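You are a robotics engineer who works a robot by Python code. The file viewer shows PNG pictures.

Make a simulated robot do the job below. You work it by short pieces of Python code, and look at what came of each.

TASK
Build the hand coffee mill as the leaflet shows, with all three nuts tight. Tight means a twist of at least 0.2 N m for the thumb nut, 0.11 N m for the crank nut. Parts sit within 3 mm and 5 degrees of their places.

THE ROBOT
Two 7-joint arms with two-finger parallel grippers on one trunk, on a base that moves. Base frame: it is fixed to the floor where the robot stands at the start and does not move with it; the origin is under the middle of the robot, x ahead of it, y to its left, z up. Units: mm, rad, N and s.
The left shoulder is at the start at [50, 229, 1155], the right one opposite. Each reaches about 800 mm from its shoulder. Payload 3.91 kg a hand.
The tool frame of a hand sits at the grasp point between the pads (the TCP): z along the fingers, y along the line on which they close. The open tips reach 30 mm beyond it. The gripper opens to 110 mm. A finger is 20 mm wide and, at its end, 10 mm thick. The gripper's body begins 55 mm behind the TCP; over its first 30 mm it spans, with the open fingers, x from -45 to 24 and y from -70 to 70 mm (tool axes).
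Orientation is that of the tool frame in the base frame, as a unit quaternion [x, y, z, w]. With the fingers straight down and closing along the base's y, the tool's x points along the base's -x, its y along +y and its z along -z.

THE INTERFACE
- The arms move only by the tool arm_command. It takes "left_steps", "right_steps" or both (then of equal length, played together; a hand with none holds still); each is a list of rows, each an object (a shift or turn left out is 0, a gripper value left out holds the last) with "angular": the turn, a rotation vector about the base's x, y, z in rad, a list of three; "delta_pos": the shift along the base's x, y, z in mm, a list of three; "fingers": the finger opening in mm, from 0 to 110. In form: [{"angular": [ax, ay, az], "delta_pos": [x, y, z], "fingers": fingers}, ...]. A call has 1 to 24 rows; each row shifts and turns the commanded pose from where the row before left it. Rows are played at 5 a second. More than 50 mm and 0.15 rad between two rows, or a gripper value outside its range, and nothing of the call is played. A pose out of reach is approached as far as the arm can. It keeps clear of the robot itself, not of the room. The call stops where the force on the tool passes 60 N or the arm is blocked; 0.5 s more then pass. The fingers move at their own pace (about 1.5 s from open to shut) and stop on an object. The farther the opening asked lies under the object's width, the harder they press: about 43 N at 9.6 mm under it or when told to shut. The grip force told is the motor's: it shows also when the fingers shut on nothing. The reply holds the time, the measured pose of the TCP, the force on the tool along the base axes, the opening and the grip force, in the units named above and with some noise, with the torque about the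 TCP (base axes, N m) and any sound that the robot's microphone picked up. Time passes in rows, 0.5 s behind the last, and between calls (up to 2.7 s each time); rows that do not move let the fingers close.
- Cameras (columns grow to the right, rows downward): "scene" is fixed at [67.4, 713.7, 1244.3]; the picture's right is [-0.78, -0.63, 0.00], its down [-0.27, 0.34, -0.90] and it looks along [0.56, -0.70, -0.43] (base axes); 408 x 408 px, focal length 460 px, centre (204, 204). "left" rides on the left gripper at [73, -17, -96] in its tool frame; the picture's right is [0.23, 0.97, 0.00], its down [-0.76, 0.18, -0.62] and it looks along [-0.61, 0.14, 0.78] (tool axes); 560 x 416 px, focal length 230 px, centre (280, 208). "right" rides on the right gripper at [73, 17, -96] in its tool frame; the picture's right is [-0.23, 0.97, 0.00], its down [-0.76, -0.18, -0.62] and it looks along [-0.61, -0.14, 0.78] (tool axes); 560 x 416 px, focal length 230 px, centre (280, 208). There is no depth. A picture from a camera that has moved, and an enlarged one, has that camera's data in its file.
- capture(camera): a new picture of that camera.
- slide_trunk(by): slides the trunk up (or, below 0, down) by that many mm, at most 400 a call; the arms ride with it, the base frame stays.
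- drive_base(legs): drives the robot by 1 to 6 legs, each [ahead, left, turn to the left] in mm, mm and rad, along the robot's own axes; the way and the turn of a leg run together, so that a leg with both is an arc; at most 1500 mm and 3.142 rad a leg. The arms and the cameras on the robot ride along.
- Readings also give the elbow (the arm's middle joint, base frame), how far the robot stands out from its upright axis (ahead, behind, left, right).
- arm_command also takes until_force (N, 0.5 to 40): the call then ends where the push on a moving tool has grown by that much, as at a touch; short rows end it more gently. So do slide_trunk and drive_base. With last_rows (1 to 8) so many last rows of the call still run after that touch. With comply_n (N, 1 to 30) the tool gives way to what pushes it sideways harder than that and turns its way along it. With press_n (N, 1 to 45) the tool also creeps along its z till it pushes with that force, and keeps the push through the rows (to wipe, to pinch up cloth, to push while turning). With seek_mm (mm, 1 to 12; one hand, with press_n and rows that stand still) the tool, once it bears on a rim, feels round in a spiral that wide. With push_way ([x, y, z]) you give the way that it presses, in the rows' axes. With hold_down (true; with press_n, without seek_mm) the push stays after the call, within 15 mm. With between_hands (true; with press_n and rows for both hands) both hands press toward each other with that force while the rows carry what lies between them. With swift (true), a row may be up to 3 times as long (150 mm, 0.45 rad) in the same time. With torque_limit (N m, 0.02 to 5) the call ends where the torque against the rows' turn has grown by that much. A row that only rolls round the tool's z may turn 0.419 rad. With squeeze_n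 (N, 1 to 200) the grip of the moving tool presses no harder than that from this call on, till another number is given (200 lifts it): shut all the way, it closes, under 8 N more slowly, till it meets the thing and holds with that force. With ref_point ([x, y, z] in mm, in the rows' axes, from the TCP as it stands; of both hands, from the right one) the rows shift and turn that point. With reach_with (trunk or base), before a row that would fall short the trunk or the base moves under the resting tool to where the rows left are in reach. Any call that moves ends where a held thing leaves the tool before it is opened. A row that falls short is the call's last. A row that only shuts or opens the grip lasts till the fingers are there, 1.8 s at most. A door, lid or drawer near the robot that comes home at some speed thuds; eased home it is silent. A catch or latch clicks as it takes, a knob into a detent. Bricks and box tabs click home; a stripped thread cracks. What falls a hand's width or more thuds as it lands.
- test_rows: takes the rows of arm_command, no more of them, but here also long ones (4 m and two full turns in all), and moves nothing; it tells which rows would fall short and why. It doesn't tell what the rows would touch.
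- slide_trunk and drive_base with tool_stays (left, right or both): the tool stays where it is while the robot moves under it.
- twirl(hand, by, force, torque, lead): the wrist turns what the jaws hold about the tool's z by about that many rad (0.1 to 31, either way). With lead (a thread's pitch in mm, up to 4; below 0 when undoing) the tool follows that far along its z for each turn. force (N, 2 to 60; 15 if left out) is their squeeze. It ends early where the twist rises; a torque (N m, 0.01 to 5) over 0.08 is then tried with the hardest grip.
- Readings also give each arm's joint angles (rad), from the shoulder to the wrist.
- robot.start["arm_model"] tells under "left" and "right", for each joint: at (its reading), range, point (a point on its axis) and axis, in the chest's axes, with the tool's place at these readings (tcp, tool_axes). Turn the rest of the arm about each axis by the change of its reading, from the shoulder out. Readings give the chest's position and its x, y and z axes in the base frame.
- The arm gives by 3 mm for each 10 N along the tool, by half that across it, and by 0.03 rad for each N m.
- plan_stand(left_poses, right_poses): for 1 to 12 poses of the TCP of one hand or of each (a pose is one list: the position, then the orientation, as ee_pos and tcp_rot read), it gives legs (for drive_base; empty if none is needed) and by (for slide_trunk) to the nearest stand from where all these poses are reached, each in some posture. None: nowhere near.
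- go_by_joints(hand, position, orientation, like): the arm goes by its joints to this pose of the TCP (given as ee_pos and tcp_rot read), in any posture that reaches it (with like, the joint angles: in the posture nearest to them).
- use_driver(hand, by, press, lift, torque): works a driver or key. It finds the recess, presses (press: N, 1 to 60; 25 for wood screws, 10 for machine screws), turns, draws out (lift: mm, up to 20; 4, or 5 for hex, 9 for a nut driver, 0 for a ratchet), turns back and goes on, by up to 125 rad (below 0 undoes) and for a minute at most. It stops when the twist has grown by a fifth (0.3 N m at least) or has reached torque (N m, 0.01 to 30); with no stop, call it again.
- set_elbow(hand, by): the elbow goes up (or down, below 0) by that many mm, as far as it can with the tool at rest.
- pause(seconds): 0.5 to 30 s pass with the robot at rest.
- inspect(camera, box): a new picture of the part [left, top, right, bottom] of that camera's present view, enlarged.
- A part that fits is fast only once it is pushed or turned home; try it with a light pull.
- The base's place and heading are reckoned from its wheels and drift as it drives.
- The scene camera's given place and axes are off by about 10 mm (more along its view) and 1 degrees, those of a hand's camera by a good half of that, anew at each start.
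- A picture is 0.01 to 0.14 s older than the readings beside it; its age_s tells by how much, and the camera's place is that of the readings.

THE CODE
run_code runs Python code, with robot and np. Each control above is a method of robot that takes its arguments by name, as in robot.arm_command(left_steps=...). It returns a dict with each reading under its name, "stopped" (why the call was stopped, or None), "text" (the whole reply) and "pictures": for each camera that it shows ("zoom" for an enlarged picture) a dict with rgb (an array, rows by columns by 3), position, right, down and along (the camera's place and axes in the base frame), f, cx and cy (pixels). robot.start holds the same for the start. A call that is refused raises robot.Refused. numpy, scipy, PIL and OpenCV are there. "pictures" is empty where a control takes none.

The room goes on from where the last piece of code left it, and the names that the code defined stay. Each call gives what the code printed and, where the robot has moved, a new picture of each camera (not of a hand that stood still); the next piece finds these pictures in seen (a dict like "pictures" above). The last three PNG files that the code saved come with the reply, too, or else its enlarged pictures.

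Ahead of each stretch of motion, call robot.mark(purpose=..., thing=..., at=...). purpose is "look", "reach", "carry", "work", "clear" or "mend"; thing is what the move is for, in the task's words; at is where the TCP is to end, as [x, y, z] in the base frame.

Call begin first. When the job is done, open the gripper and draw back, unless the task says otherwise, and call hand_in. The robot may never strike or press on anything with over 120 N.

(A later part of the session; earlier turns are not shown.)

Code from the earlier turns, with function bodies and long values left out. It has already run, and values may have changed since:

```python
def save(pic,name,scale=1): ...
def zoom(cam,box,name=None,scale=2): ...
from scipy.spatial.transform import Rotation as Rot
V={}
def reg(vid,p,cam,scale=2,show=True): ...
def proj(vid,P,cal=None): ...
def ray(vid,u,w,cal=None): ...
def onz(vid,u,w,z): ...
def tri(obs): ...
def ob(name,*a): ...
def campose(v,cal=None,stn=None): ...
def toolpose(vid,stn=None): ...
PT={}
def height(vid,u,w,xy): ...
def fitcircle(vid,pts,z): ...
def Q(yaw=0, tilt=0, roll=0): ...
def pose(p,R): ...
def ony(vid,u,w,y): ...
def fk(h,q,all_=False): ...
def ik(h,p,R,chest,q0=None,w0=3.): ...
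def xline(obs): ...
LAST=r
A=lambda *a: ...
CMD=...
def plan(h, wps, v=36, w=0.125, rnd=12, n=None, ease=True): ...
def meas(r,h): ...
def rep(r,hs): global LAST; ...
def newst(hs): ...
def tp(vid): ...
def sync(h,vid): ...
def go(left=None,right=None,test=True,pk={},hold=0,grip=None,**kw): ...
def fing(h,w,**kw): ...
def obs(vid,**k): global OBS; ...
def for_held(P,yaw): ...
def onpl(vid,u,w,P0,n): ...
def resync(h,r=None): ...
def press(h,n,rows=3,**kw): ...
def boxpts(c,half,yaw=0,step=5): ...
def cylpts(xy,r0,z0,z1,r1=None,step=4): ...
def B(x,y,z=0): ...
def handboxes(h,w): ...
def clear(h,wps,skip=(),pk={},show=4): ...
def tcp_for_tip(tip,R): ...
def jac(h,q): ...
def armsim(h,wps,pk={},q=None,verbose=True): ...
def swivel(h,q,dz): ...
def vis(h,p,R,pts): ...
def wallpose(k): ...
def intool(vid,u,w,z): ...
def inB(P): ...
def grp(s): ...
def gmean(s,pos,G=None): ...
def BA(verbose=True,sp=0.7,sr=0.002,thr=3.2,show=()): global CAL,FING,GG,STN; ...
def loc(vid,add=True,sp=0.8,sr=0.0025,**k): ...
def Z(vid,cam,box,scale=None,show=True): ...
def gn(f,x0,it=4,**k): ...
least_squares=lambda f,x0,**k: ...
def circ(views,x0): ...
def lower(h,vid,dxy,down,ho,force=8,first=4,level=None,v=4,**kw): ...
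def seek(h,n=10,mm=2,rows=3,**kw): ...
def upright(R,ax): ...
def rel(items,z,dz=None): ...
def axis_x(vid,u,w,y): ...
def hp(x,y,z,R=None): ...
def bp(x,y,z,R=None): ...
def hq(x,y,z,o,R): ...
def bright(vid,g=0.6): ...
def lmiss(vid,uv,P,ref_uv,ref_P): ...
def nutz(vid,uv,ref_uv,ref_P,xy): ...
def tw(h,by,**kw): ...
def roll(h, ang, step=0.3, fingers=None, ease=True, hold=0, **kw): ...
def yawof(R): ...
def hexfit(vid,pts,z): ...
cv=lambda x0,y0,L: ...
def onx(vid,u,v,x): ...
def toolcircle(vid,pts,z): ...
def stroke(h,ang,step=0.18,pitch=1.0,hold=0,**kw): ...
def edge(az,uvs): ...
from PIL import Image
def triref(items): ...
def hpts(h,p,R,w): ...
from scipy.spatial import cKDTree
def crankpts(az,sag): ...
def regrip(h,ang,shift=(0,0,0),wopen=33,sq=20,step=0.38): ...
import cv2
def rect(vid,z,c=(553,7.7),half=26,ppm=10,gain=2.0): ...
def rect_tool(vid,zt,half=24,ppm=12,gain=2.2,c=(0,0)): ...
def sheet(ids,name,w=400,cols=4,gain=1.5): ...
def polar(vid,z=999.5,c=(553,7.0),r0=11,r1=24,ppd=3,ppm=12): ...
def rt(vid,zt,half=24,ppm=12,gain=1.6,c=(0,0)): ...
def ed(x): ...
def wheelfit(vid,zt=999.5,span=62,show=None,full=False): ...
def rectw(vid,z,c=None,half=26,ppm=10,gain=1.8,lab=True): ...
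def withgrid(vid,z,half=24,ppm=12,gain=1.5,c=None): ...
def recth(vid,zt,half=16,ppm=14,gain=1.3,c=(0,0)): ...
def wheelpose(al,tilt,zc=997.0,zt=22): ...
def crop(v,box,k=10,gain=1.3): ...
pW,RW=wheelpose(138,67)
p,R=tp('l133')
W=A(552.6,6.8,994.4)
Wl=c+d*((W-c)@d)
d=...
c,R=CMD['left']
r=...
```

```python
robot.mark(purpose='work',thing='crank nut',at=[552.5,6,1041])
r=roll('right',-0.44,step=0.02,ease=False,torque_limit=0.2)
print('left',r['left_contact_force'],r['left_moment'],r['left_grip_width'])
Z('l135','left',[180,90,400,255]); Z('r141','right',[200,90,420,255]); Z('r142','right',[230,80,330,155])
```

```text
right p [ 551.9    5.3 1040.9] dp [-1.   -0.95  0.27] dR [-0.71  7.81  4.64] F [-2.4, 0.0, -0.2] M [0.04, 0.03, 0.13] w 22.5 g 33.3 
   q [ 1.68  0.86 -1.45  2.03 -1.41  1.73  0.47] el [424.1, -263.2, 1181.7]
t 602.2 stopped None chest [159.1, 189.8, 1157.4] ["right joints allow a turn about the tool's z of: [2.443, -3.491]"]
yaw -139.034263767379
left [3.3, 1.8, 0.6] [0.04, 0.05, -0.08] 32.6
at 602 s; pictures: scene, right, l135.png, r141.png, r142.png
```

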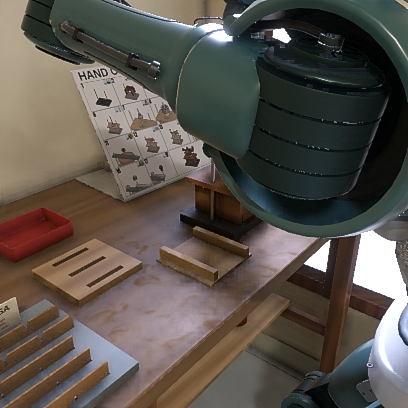

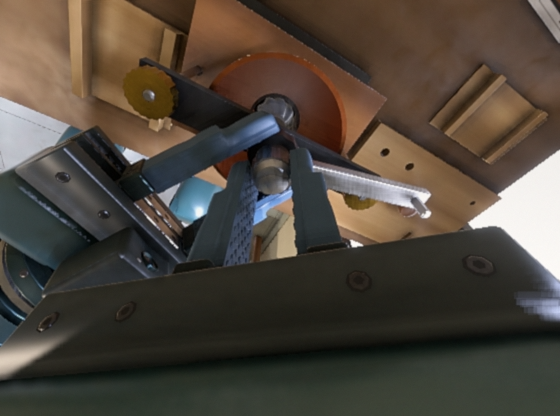

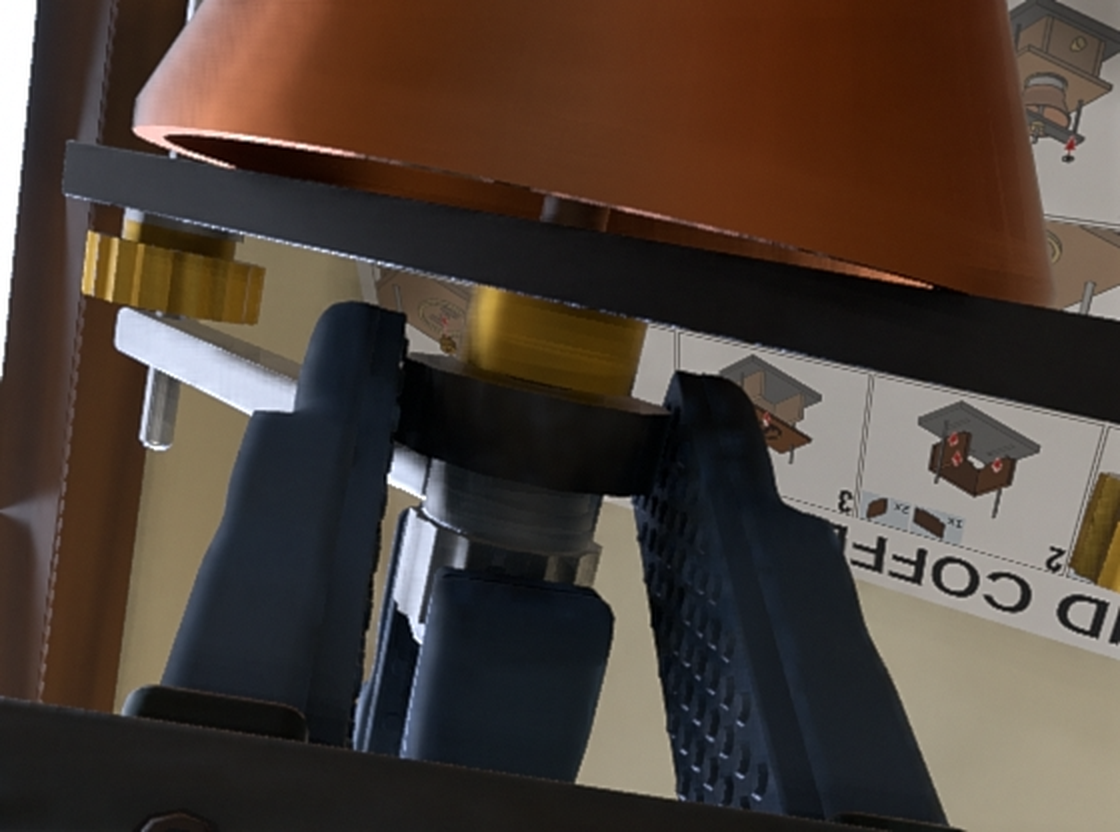

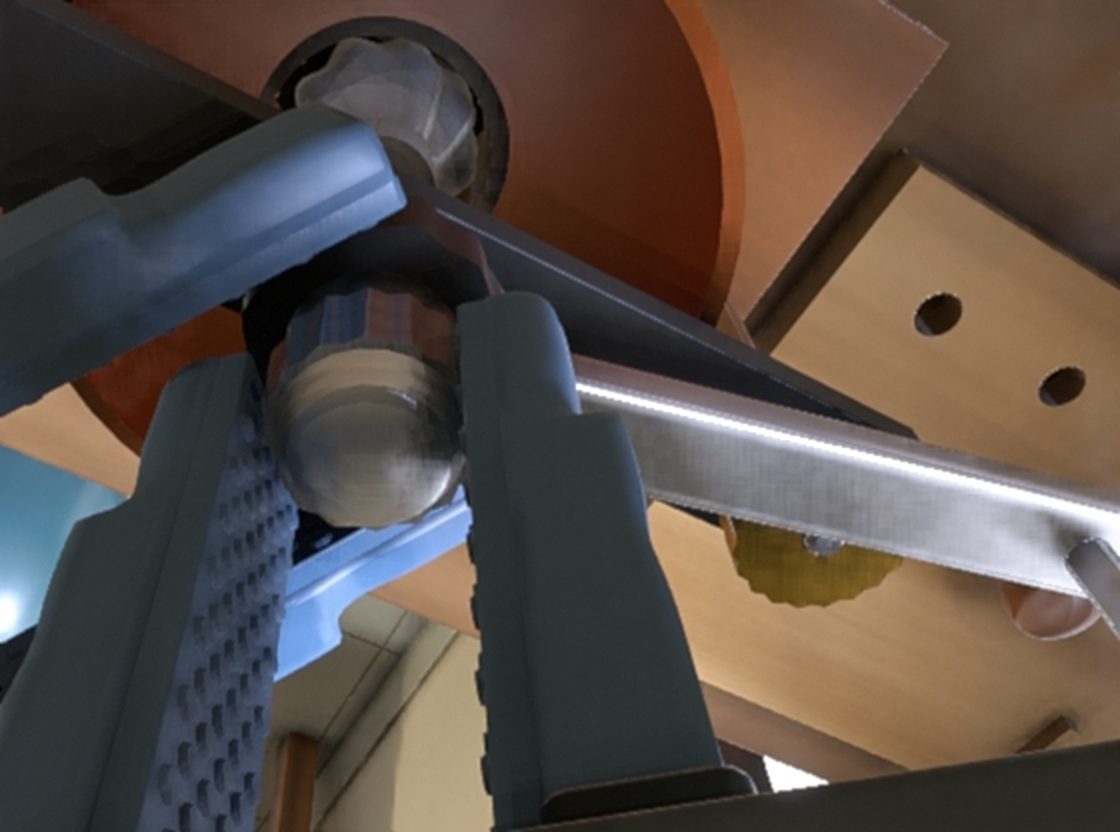

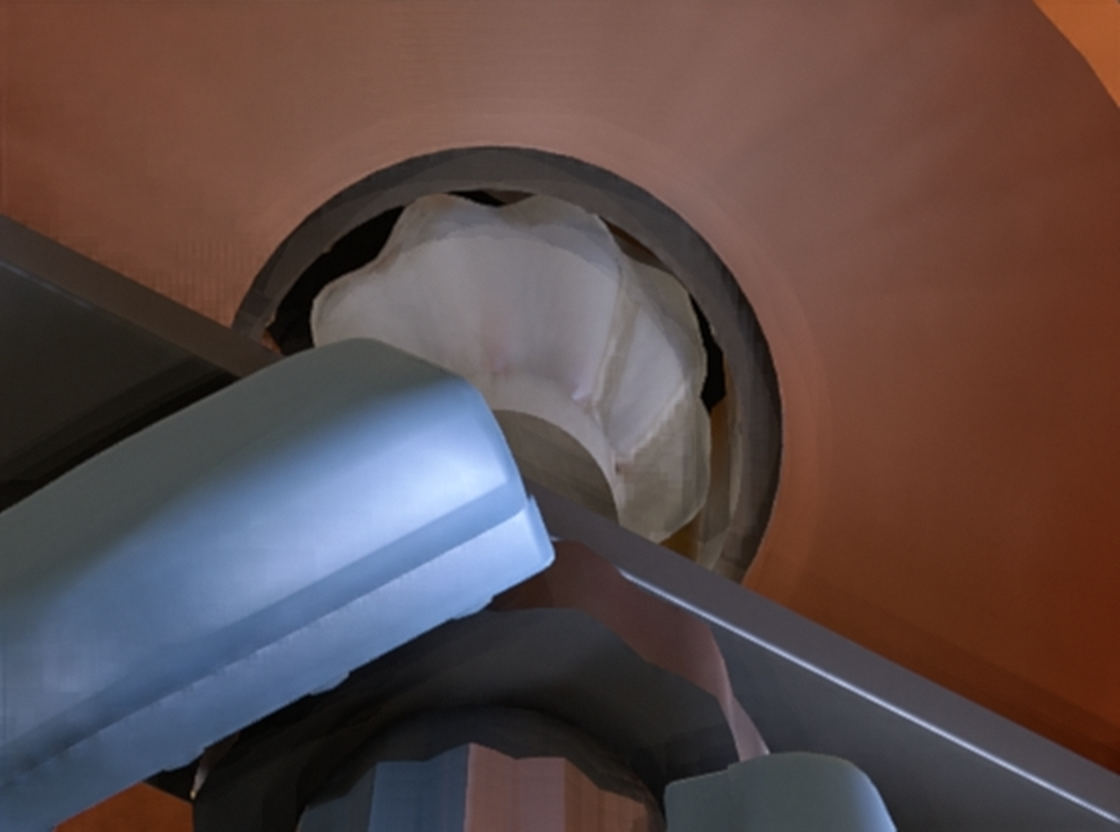

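```python
def conefit(vid,outl,val,z=916):
    (c,r_,e)=fitcircle(vid,outl,z); P=np.array([onz(vid,*u,z)[:2] for u in val])-c; a=np.degrees(np.arctan2(P[:,1],P[:,0])); y=yawof(tp(vid)[1])
    print(vid,c,round(r_,1),'valleys',a.round(1),'in hand',(a-y).round(1))
conefit('r137',[(410,205),(450,197),(555,198),(595,212),(665,275),(697,305),(708,365),(711,440),(706,505)],[(500,209),(636,264),(702,403)])
conefit('r142',[(410,205),(445,195),(550,196),(595,212),(665,272),(697,305),(706,365),(711,440),(706,505)],[(497,207),(634,262),(701,400)])
a=V['r137']['rgb'][70:300,140:400]; b=V['r142']['rgb'][70:300,140:400]
ga=ed(cv2.cvtColor(a,cv2.COLOR_RGB2GRAY).astype('f4')); gb=ed(cv2.cvtColor(b,cv2.COLOR_RGB2GRAY).astype('f4'))
Image.fromarray(np.clip(np.stack([ga,gb,gb],-1),0,255).astype('u1')).resize((1040,920),Image.LANCZOS).save('/tmp/c3.png')
def armaz(vid,e1,e2):
    o=[]
    for u,w in (e1,e2):
        d=onz(vid,*w,1007)-onz(vid,*u,1007); o.append(np.degrees(np.arctan2(d[1],d[0])))
    print(vid,'arm az',o); return np.mean(o)
armaz('r141',((580,386),(1110,516)),((650,499),(1085,596)))
print(proj('r141',PT['rodRtop']))
p,R=tp('l135'); p=A(*LAST['left_ee_pos']); 
Lp=cKDTree(hpts('left',p,RW,32.6))
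for a_ in (-78,-82,-86,-90,-94,-98): 
    e=A(np.cos(np.radians(a_)),np.sin(np.radians(a_)),0); t=A(-e[1],e[0],0)
    P=np.array([A(552.3,6.2,z)+e*r_-7*t for r_ in np.arange(10,40,.5) for z in np.arange(1000.5,1007.1,1)]); T=RW.inv().apply(P-p)
    D=np.maximum(np.abs(T-A(0,-21.3,17.5))-A(10,5,12.5),0); print(a_,np.linalg.norm(D,axis=1).min().round(1))
```

```text
r137 [551.82   6.47] 18.0 valleys [ 51.5  11.3 -30.8] in hand [165.6 125.4  83.3]
r142 [551.08   5.85] 18.0 valleys [ 27.2 -13.  -55. ] in hand [166.1 126.   84. ]
r141 arm az [np.float64(-77.0323687833861), np.float64(-76.52531298594806)]
[829.38 541.07]
-78 0.5
-82 0.0
-86 0.0
-90 0.0
-94 0.0
-98 0.0
at 602 s; pictures: c3.png
```

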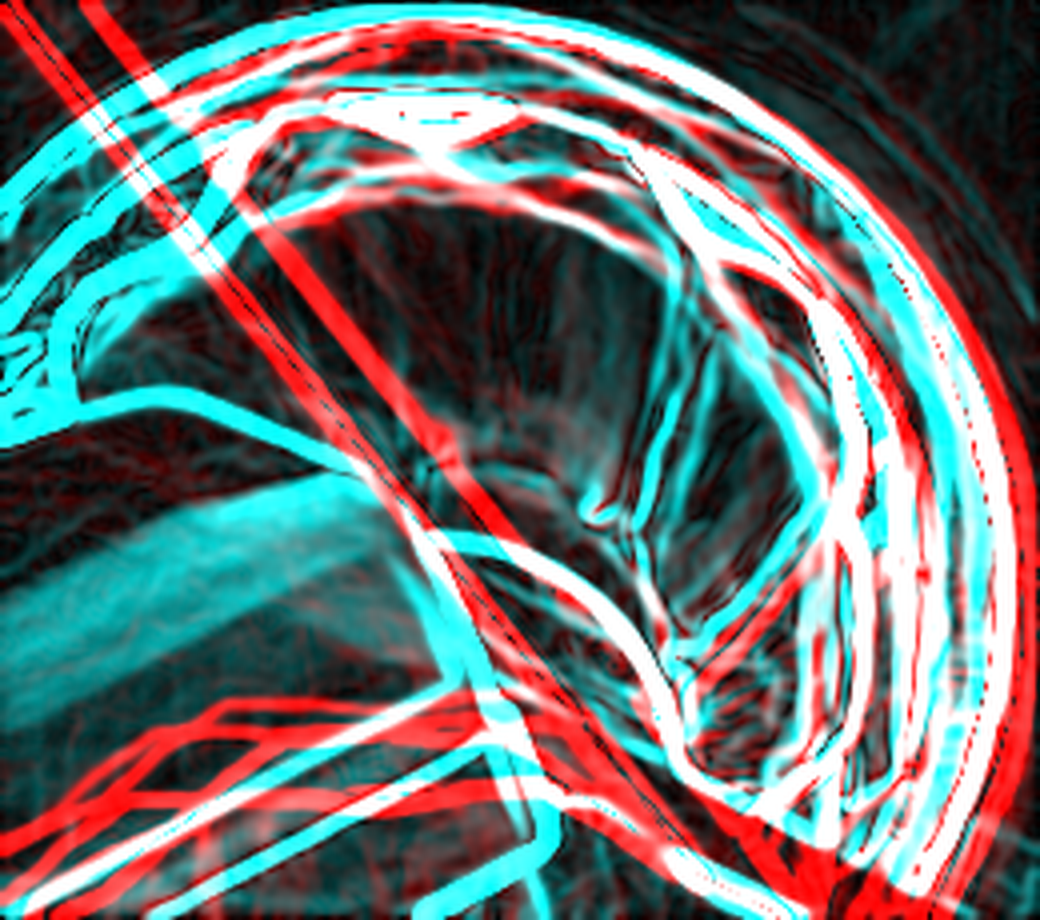

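```python
r=roll('right',-0.26,step=0.02,ease=False,torque_limit=0.08)
print('left',r['left_contact_force'],r['left_moment'],r['left_grip_width'])
Z('l136','left',[180,90,400,255]); Z('r143','right',[220,90,460,270]); Z('r144','right',[230,80,330,155])
```

```text
right p [ 552.2    5.4 1040.9] dp [-0.7  -0.85  0.27] dR [-1.29  5.68  3.72] F [-3.8, 0.5, 0.8] M [0.08, 0.17, 0.08] w 22.5 g 33.5 
   q [ 1.68  0.86 -1.45  2.03 -1.41  1.72  0.73] el [421.5, -259.4, 1185.8]
t 606.2 stopped None chest [159.0, 189.8, 1157.4] ["right joints allow a turn about the tool's z of: [2.269, -3.665]"]
yaw -153.98448005957357
left [3.1, 0.6, -0.1] [-0.04, -0.02, -0.03] 32.6
at 606 s; pictures: scene, right, l136.png, r143.png, r144.png
```

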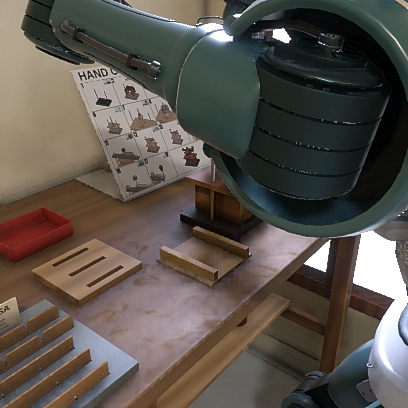

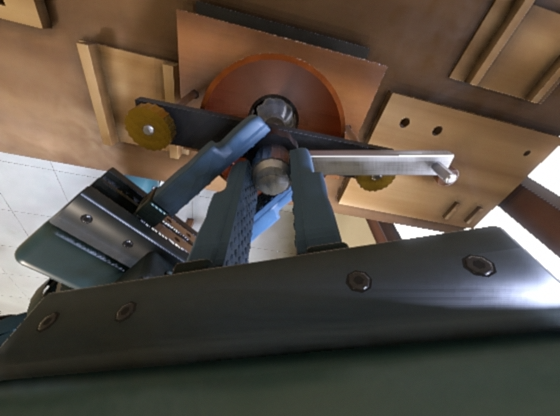

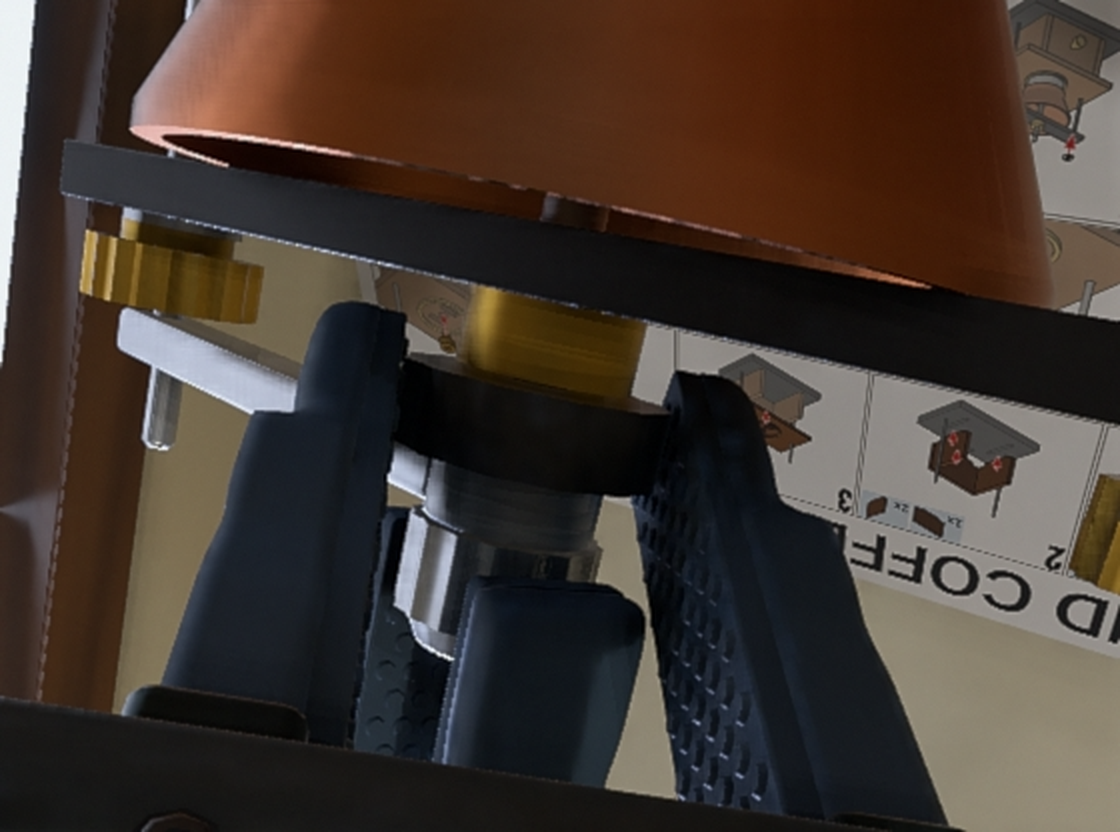

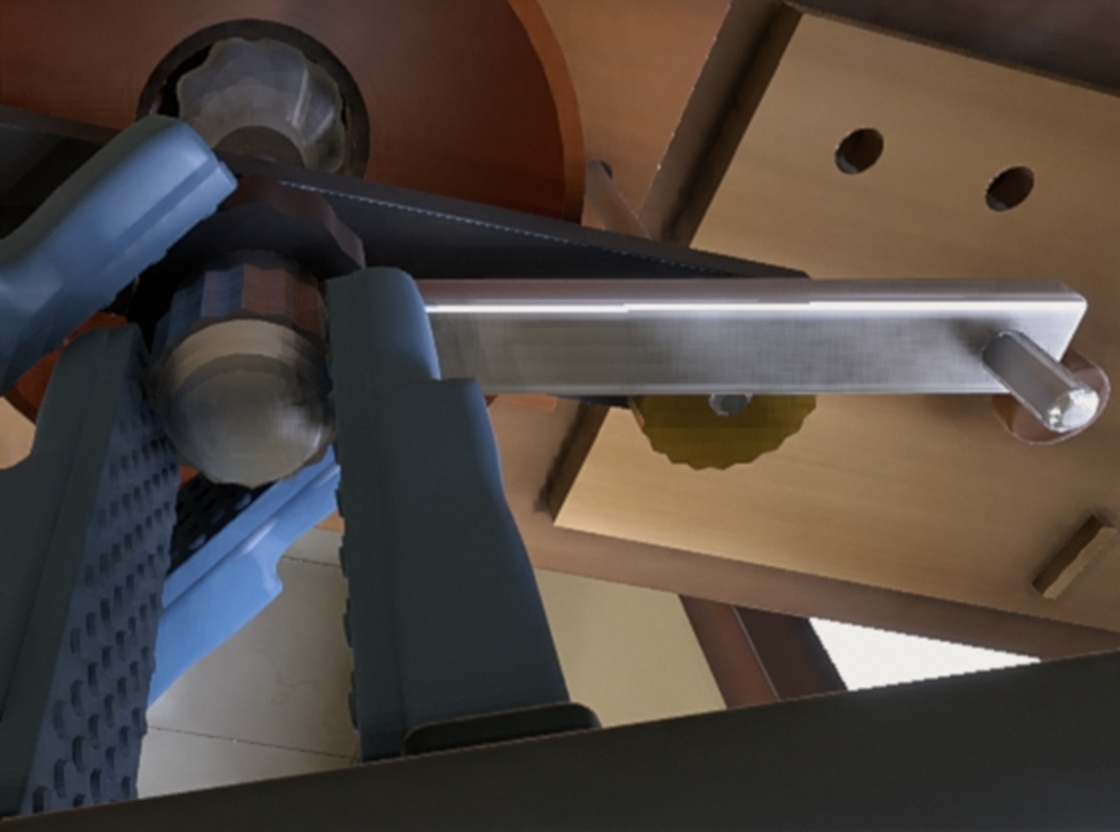

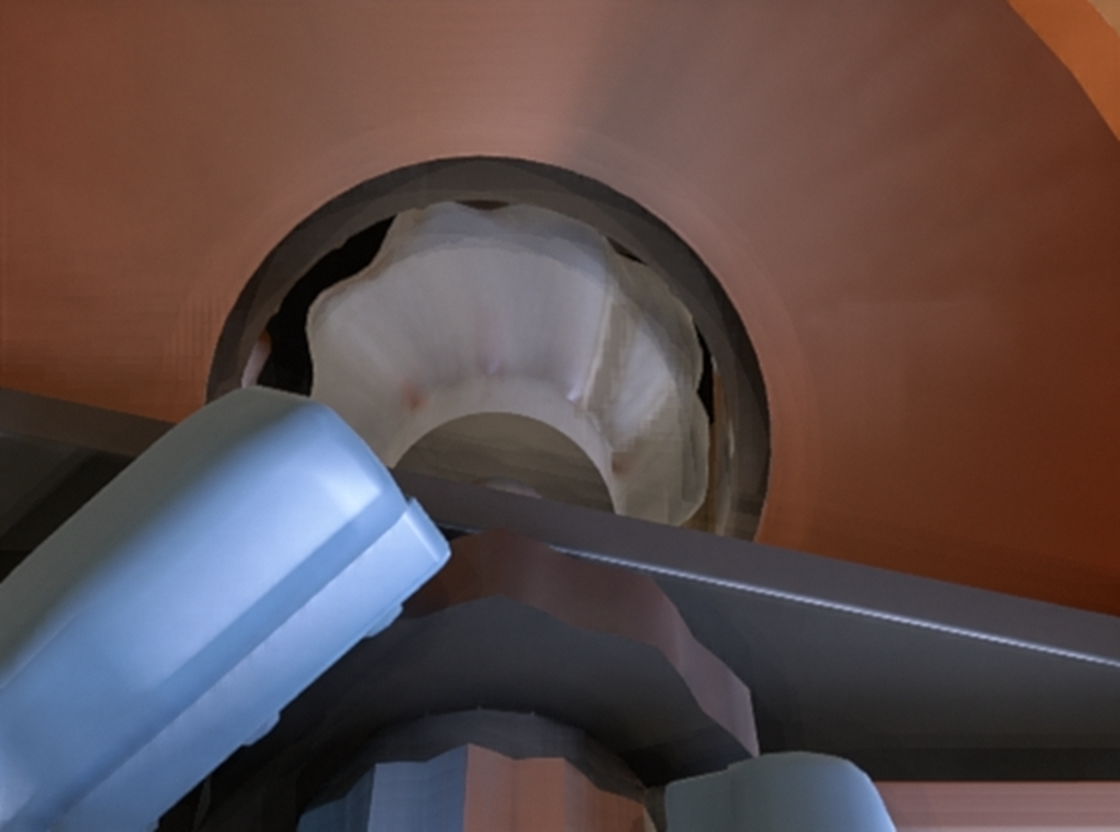

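```python
rows=[{'fingers':26.5},{'delta_pos':[0,0,2.0]},{'delta_pos':[0,0,2.0]},{'delta_pos':[0,0,0]},{'fingers':5.0}]
r=robot.arm_command(right_steps=rows,squeeze_n=38); CMD['right'][0]=CMD['right'][0]+[0,0,4]; newst(['right']); rep(r,['right']); print('left',r['left_contact_force'],r['left_moment'])
Z('l137','left',[180,90,400,255]); Z('r145','right',[230,80,330,155])
ang=[-0.1,-0.2,-0.27,-0.27,-0.27,-0.2,-0.1,-0.07]
print(robot.test_rows(right_steps=[{'angular':[0,0,a]} for a in ang])['text'])
```

```text
right p [ 553.5    4.9 1045.8] dp [ 0.6  -1.35  1.17] dR [-5.64  6.74  1.33] F [-3.3, -0.4, 1.1] M [-0.04, 0.01, 0.1] w 22.5 g 37.9 
   q [ 1.69  0.86 -1.45  2.03 -1.4   1.74  0.74] el [421.0, -260.7, 1187.0]
t 608.4 stopped None chest [159.2, 189.6, 1157.4] ["right joints allow a turn about the tool's z of: [2.269, -3.665]"]
left [3.6, 1.5, 0.5] [0.01, 0.04, 0.03]
every row is in reach
at 608 s; pictures: scene, right, l137.png, r145.png
```

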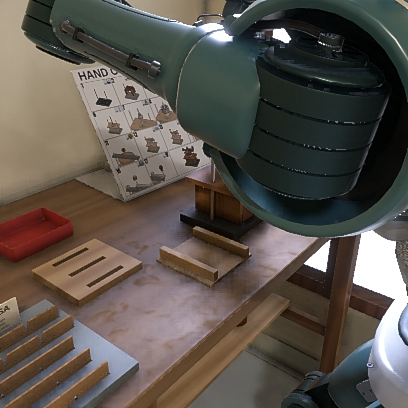

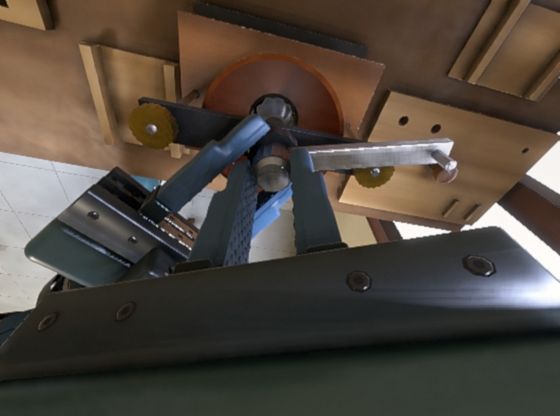

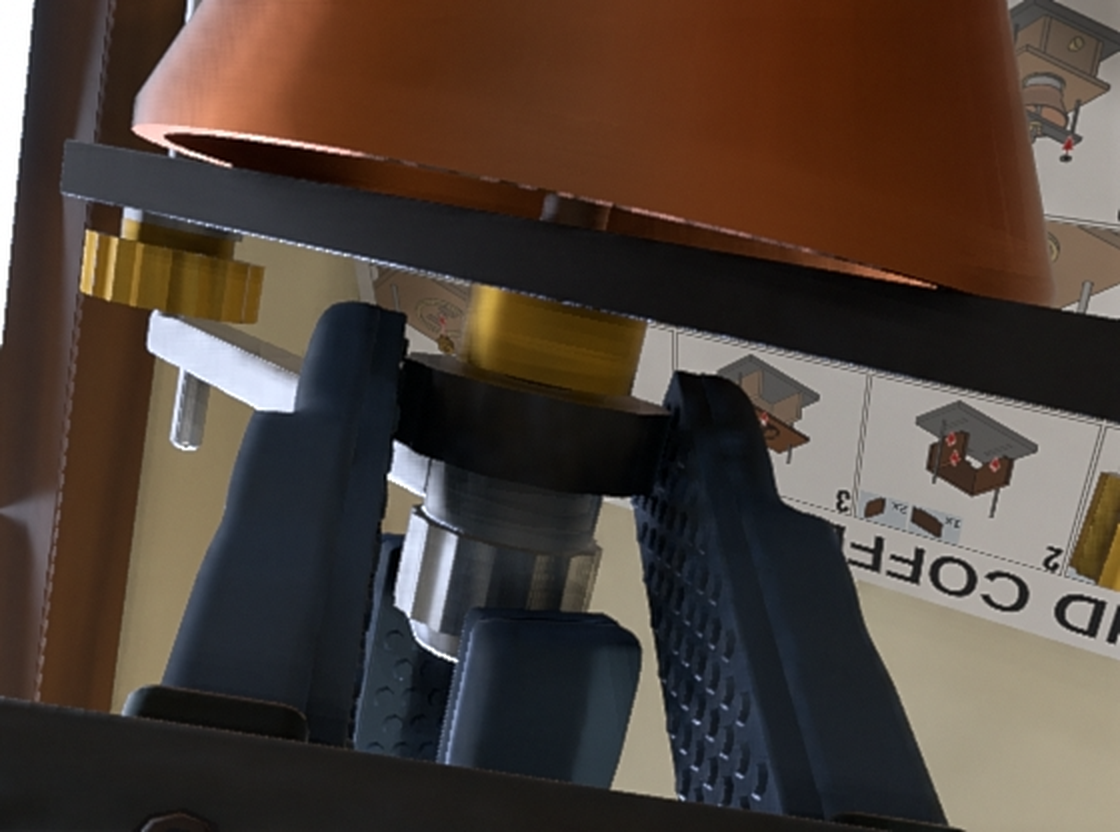

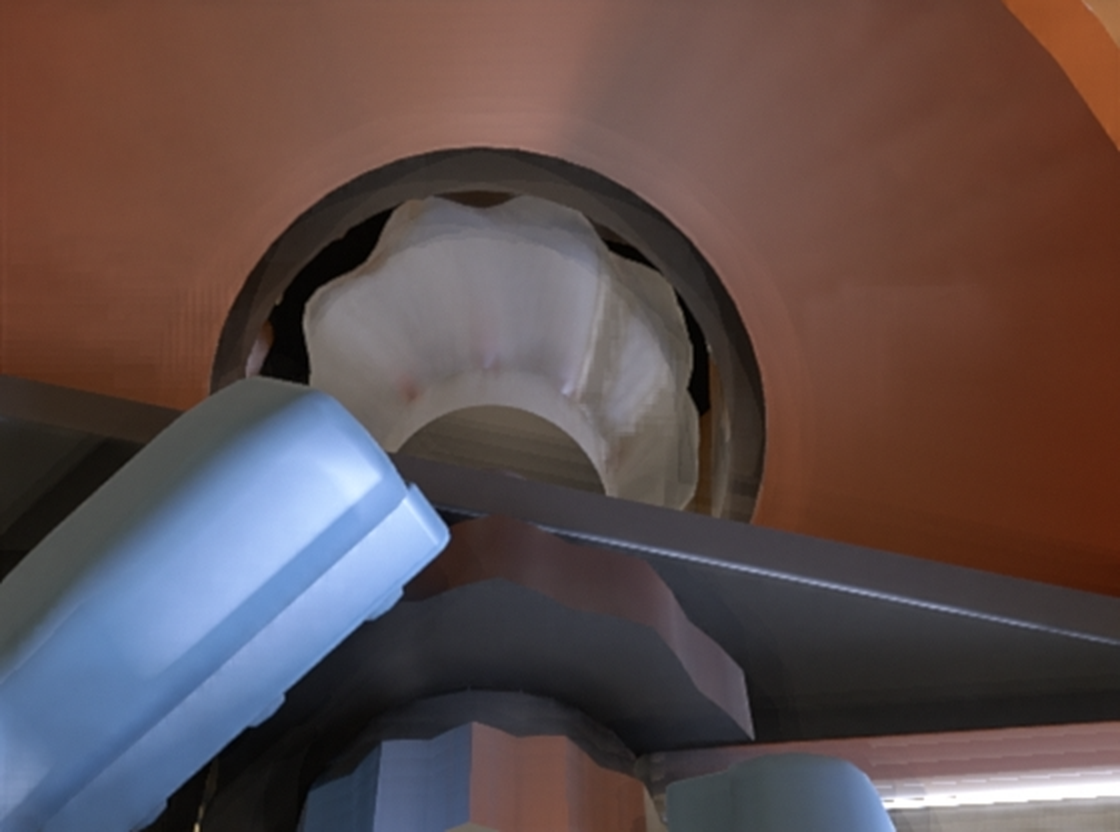

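```python
for i in range(3):
    r=robot.pause(seconds=0.5); F=np.array(r['left_contact_force'])
    print(r['t'],r['right_contact_force'],r['right_moment'],F,r['left_moment'],'left pure',round(r['left_moment'][2]-(16*F[1]+11.5*F[0])/1000,3))
```

```text
608.9 [-2.7, -1.2, -1.3] [-0.07, 0.08, 0.03] [2.2 1.5 0.5] [-0.02, 0.03, 0.04] left pure -0.009
609.4 [-2.0, -1.1, 0.0] [-0.05, -0.01, 0.04] [2.4 0.9 0.4] [-0.01, 0.03, 0.03] left pure -0.012
609.9 [-1.3, -1.3, -0.1] [-0.04, 0.05, 0.0] [2.  1.1 0.7] [-0.02, 0.04, 0.04] left pure -0.001
at 610 s; pictures: scene
```

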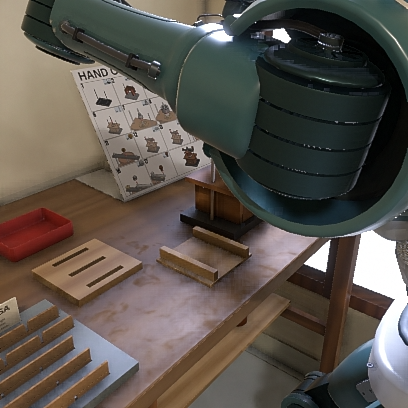

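```python
def rollrows(h,ang,**kw):
    r=robot.arm_command(**{h+'_steps':[{'angular':[0,0,float(a)]} for a in ang]},**kw); newst([h])
    CMD[h]=[CMD[h][0],Rot.from_euler('z',sum(ang))*CMD[h][1]]; rep(r,[h]); p,R=meas(r,h)
    if r['stopped']: CMD[h]=[p,R]
    print('yaw',yawof(R)); return r
r=rollrows('right',ang,torque_limit=0.17)
print('left',r['left_contact_force'],r['left_moment'],r['left_grip_width'])
Z('l138','left',[180,90,400,255]); Z('r146','right',[200,60,460,255]); Z('r147','right',[230,80,330,155])
```

```text
right p [ 553.2    5.1 1045.7] dp [ 0.3  -1.15  1.07] dR [  -2.47    4.11 1055.67] F [-0.5, -1.7, 0.7] M [0.0, 0.05, -0.06] w 22.3 g 37.5 
   q [ 1.72  0.86 -1.48  2.03 -1.39  1.71  1.16] el [423.6, -264.7, 1188.7]
t 611.2 stopped stopped in row 3 (right hand): the torque grew by the amount asked; the commanded pose is now the measured one chest [159.0, 189.7, 1157.8] ["right joints allow a turn about the tool's z of: [1.745, -4.189]", 'stopped in row 3 (right hand): the torque grew by the amount asked; the commanded pose is now the measured one']
yaw -178.5105081768533
left [0.6, 1.3, 0.0] [0.01, 0.0, 0.06] 30.6
at 611 s; pictures: scene, right, l138.png, r146.png, r147.png
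```

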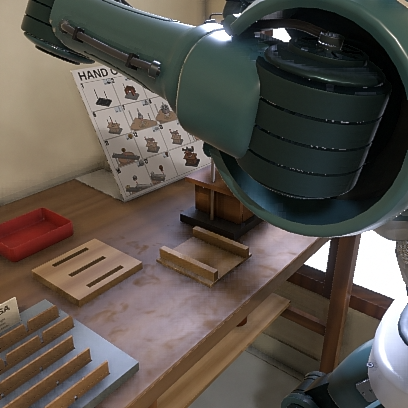

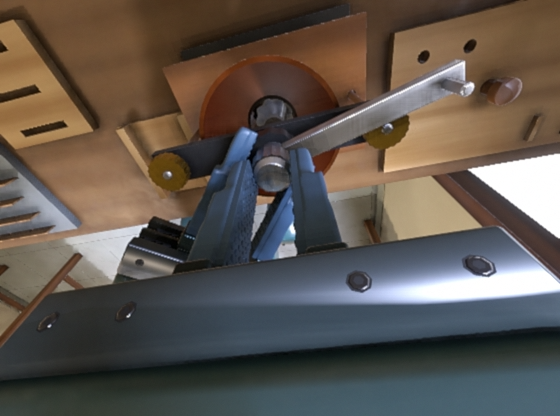

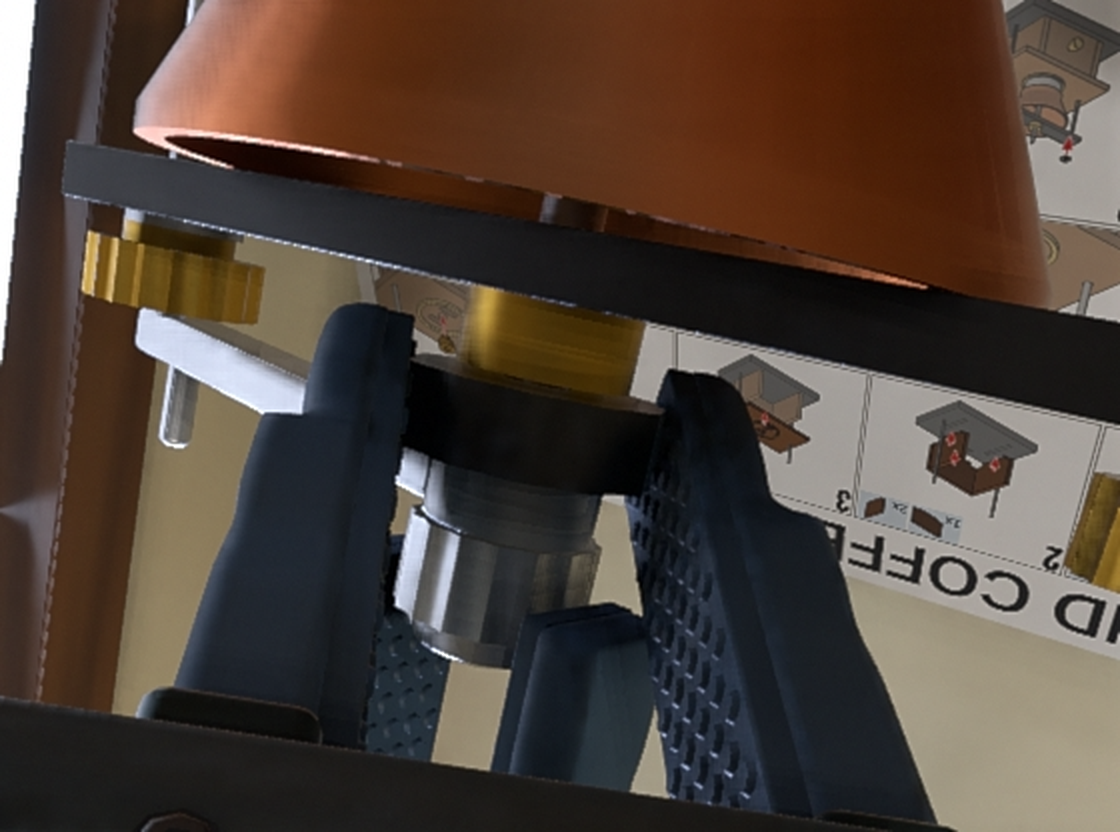

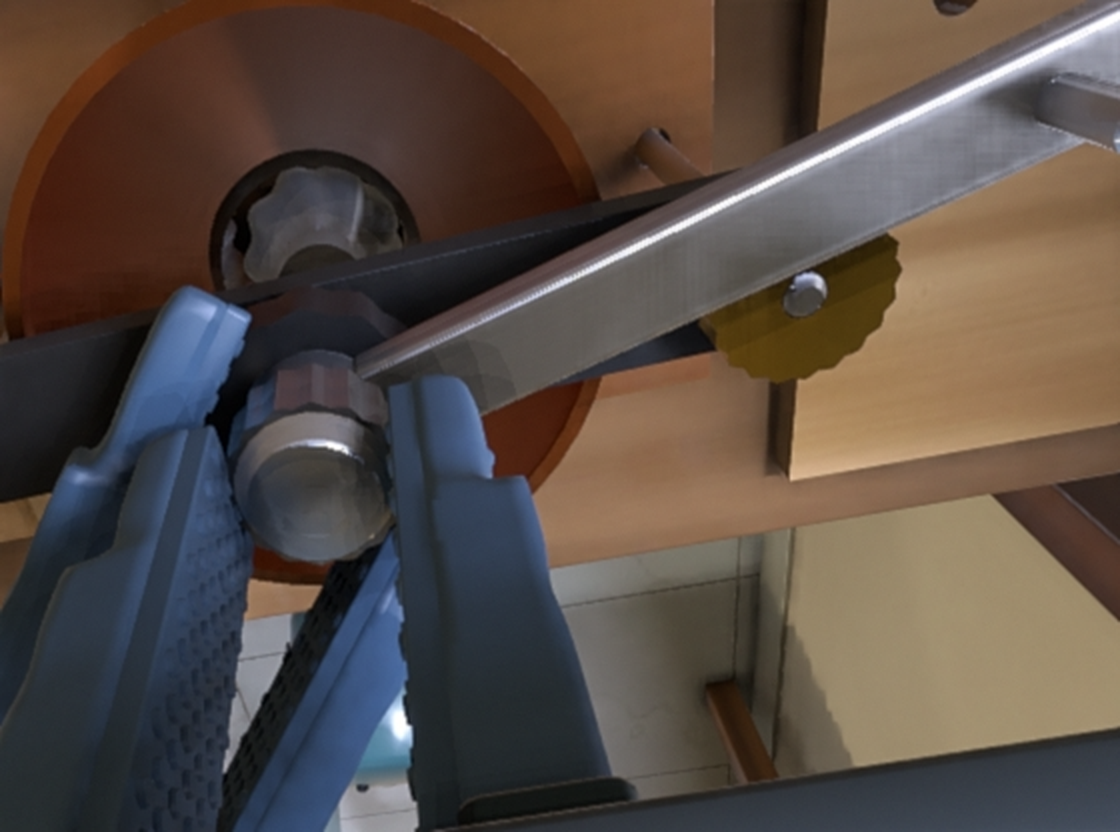

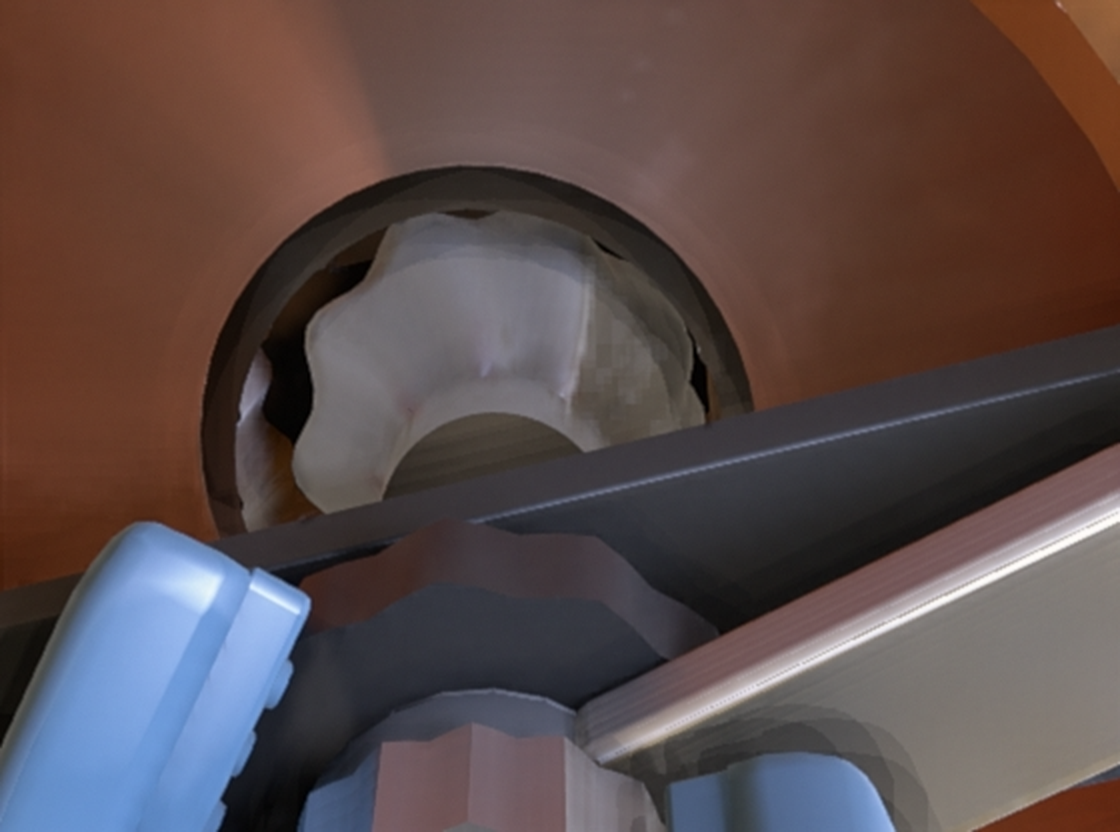

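```python
def conepolar(vid,c,z=916,ppd=4,ppm=25):
    y=yawof(tp(vid)[1]); th=np.radians(np.arange(60,260,1/ppd)+y); rr=np.arange(20,13,-1/ppm); T,RR=np.meshgrid(th,rr)
    P=np.stack([c[0]+RR*np.cos(T),c[1]+RR*np.sin(T),np.full_like(T,z)],-1).reshape(-1,3); uv=proj(vid,P)/V[vid]['s']
    im=cv2.remap(V[vid]['rgb'],uv[:,0].reshape(T.shape).astype('f4'),uv[:,1].reshape(T.shape).astype('f4'),cv2.INTER_CUBIC)
    im=np.clip(im*1.7,0,255).astype('u1').copy()
    for a in range(60,260,10): cv2.line(im,((a-60)*ppd,0),((a-60)*ppd,10),(255,255,0),1); cv2.putText(im,str(a),((a-60)*ppd+1,20),0,0.35,(255,255,0),1)
    cv2.putText(im,vid,(5,165),0,0.6,(0,255,0),2); return im
tops={'r142':[(497,410),(550,420),(595,455),(618,505)],'r144':[(400,460),(440,424),(490,412),(545,424),(590,458),(612,505)],'r145':[(402,445),(440,415),(490,404),(540,415),(585,448),(607,490)],'r147':[(385,492),(402,455),(440,423),(490,412),(540,423),(582,450)]}
ims=[]
for v,pts in tops.items():
    p,R=tp(v); print(v,fitcircle(v,pts,942)[:2],p)
outs={'r142':[(315,305),(410,205),(445,195),(550,196),(595,212),(665,272),(697,305),(711,440),(706,505)],
      'r144':[(308,315),(325,290),(400,215),(445,203),(525,205),(600,230),(660,275),(697,325),(710,450),(705,500)],
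      'r145':[(305,310),(322,285),(400,206),(435,197),(525,196),(585,215),(655,270),(685,305),(700,440),(695,495)],
      'r147':[(295,465),(305,335),(322,308),(395,226),(435,214),(510,211),(585,230),(660,290),(688,335)]}
for v,o in outs.items():
    c,r_,e=fitcircle(v,o,916); print(v,c,r_); ims.append(conepolar(v,c,ppd=6))
Image.fromarray(np.vstack(ims)).save('/tmp/cp.png')
Z('l139','left',[280,180,340,225]); Z('r148','right',[200,130,280,190])
pl=A(*LAST['left_ee_pos']); Rl=meas(LAST,'left')[1]; pr=A(*LAST['right_ee_pos'])
def fpts(p,R,w):
    P=[]
    for s in (1,-1):
        for c,hf in ((A(0,s*(w/2+5),17.5),A(10,5,12.5)),(A(0,s*(w/2+8),-17.5),A(11,8,22.5))):
            g=np.stack(np.meshgrid(*[np.linspace(-x,x,int(x*2)+1) for x in hf]),-1).reshape(-1,3); P.append(R.apply(g+c)+p)
    return np.vstack(P)
Lt=cKDTree(fpts(pl,Rl,32.6))
print([(y,round(Lt.query(fpts(pr,Q(y,0),22.5))[0].min(),1)) for y in range(-154,-250,-8)])
```

```text
r142 (array([552.25,   5.22]), np.float64(8.563807743232251)) [ 552.22    4.58 1041.05]
r144 (array([553.01,   5.43]), np.float64(8.787291965016545)) [ 553.1     4.79 1040.76]
r145 (array([552.51,   6.65]), np.float64(9.018420238870648)) [ 553.86    5.84 1045.5 ]
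r147 (array([552.23,   6.31]), np.float64(8.797995593520412)) [ 553.01    5.68 1045.98]
r142 [551.55   5.59] 17.68226505548223
r144 [552.08   5.53] 17.73667247644123
r145 [552.23   6.96] 17.689890614816623
r147 [551.71   6.68] 17.40128044981813
[(-154, np.float64(1.0)), (-162, np.float64(1.4)), (-170, np.float64(1.6)), (-178, np.float64(1.7)), (-186, np.float64(1.6)), (-194, np.float64(1.0)), (-202, np.float64(1.0)), (-210, np.float64(1.9)), (-218, np.float64(3.0)), (-226, np.float64(2.9)), (-234, np.float64(1.8)), (-242, np.float64(1.0))]
at 611 s; pictures: cp.png, l139.png, r148.png
```

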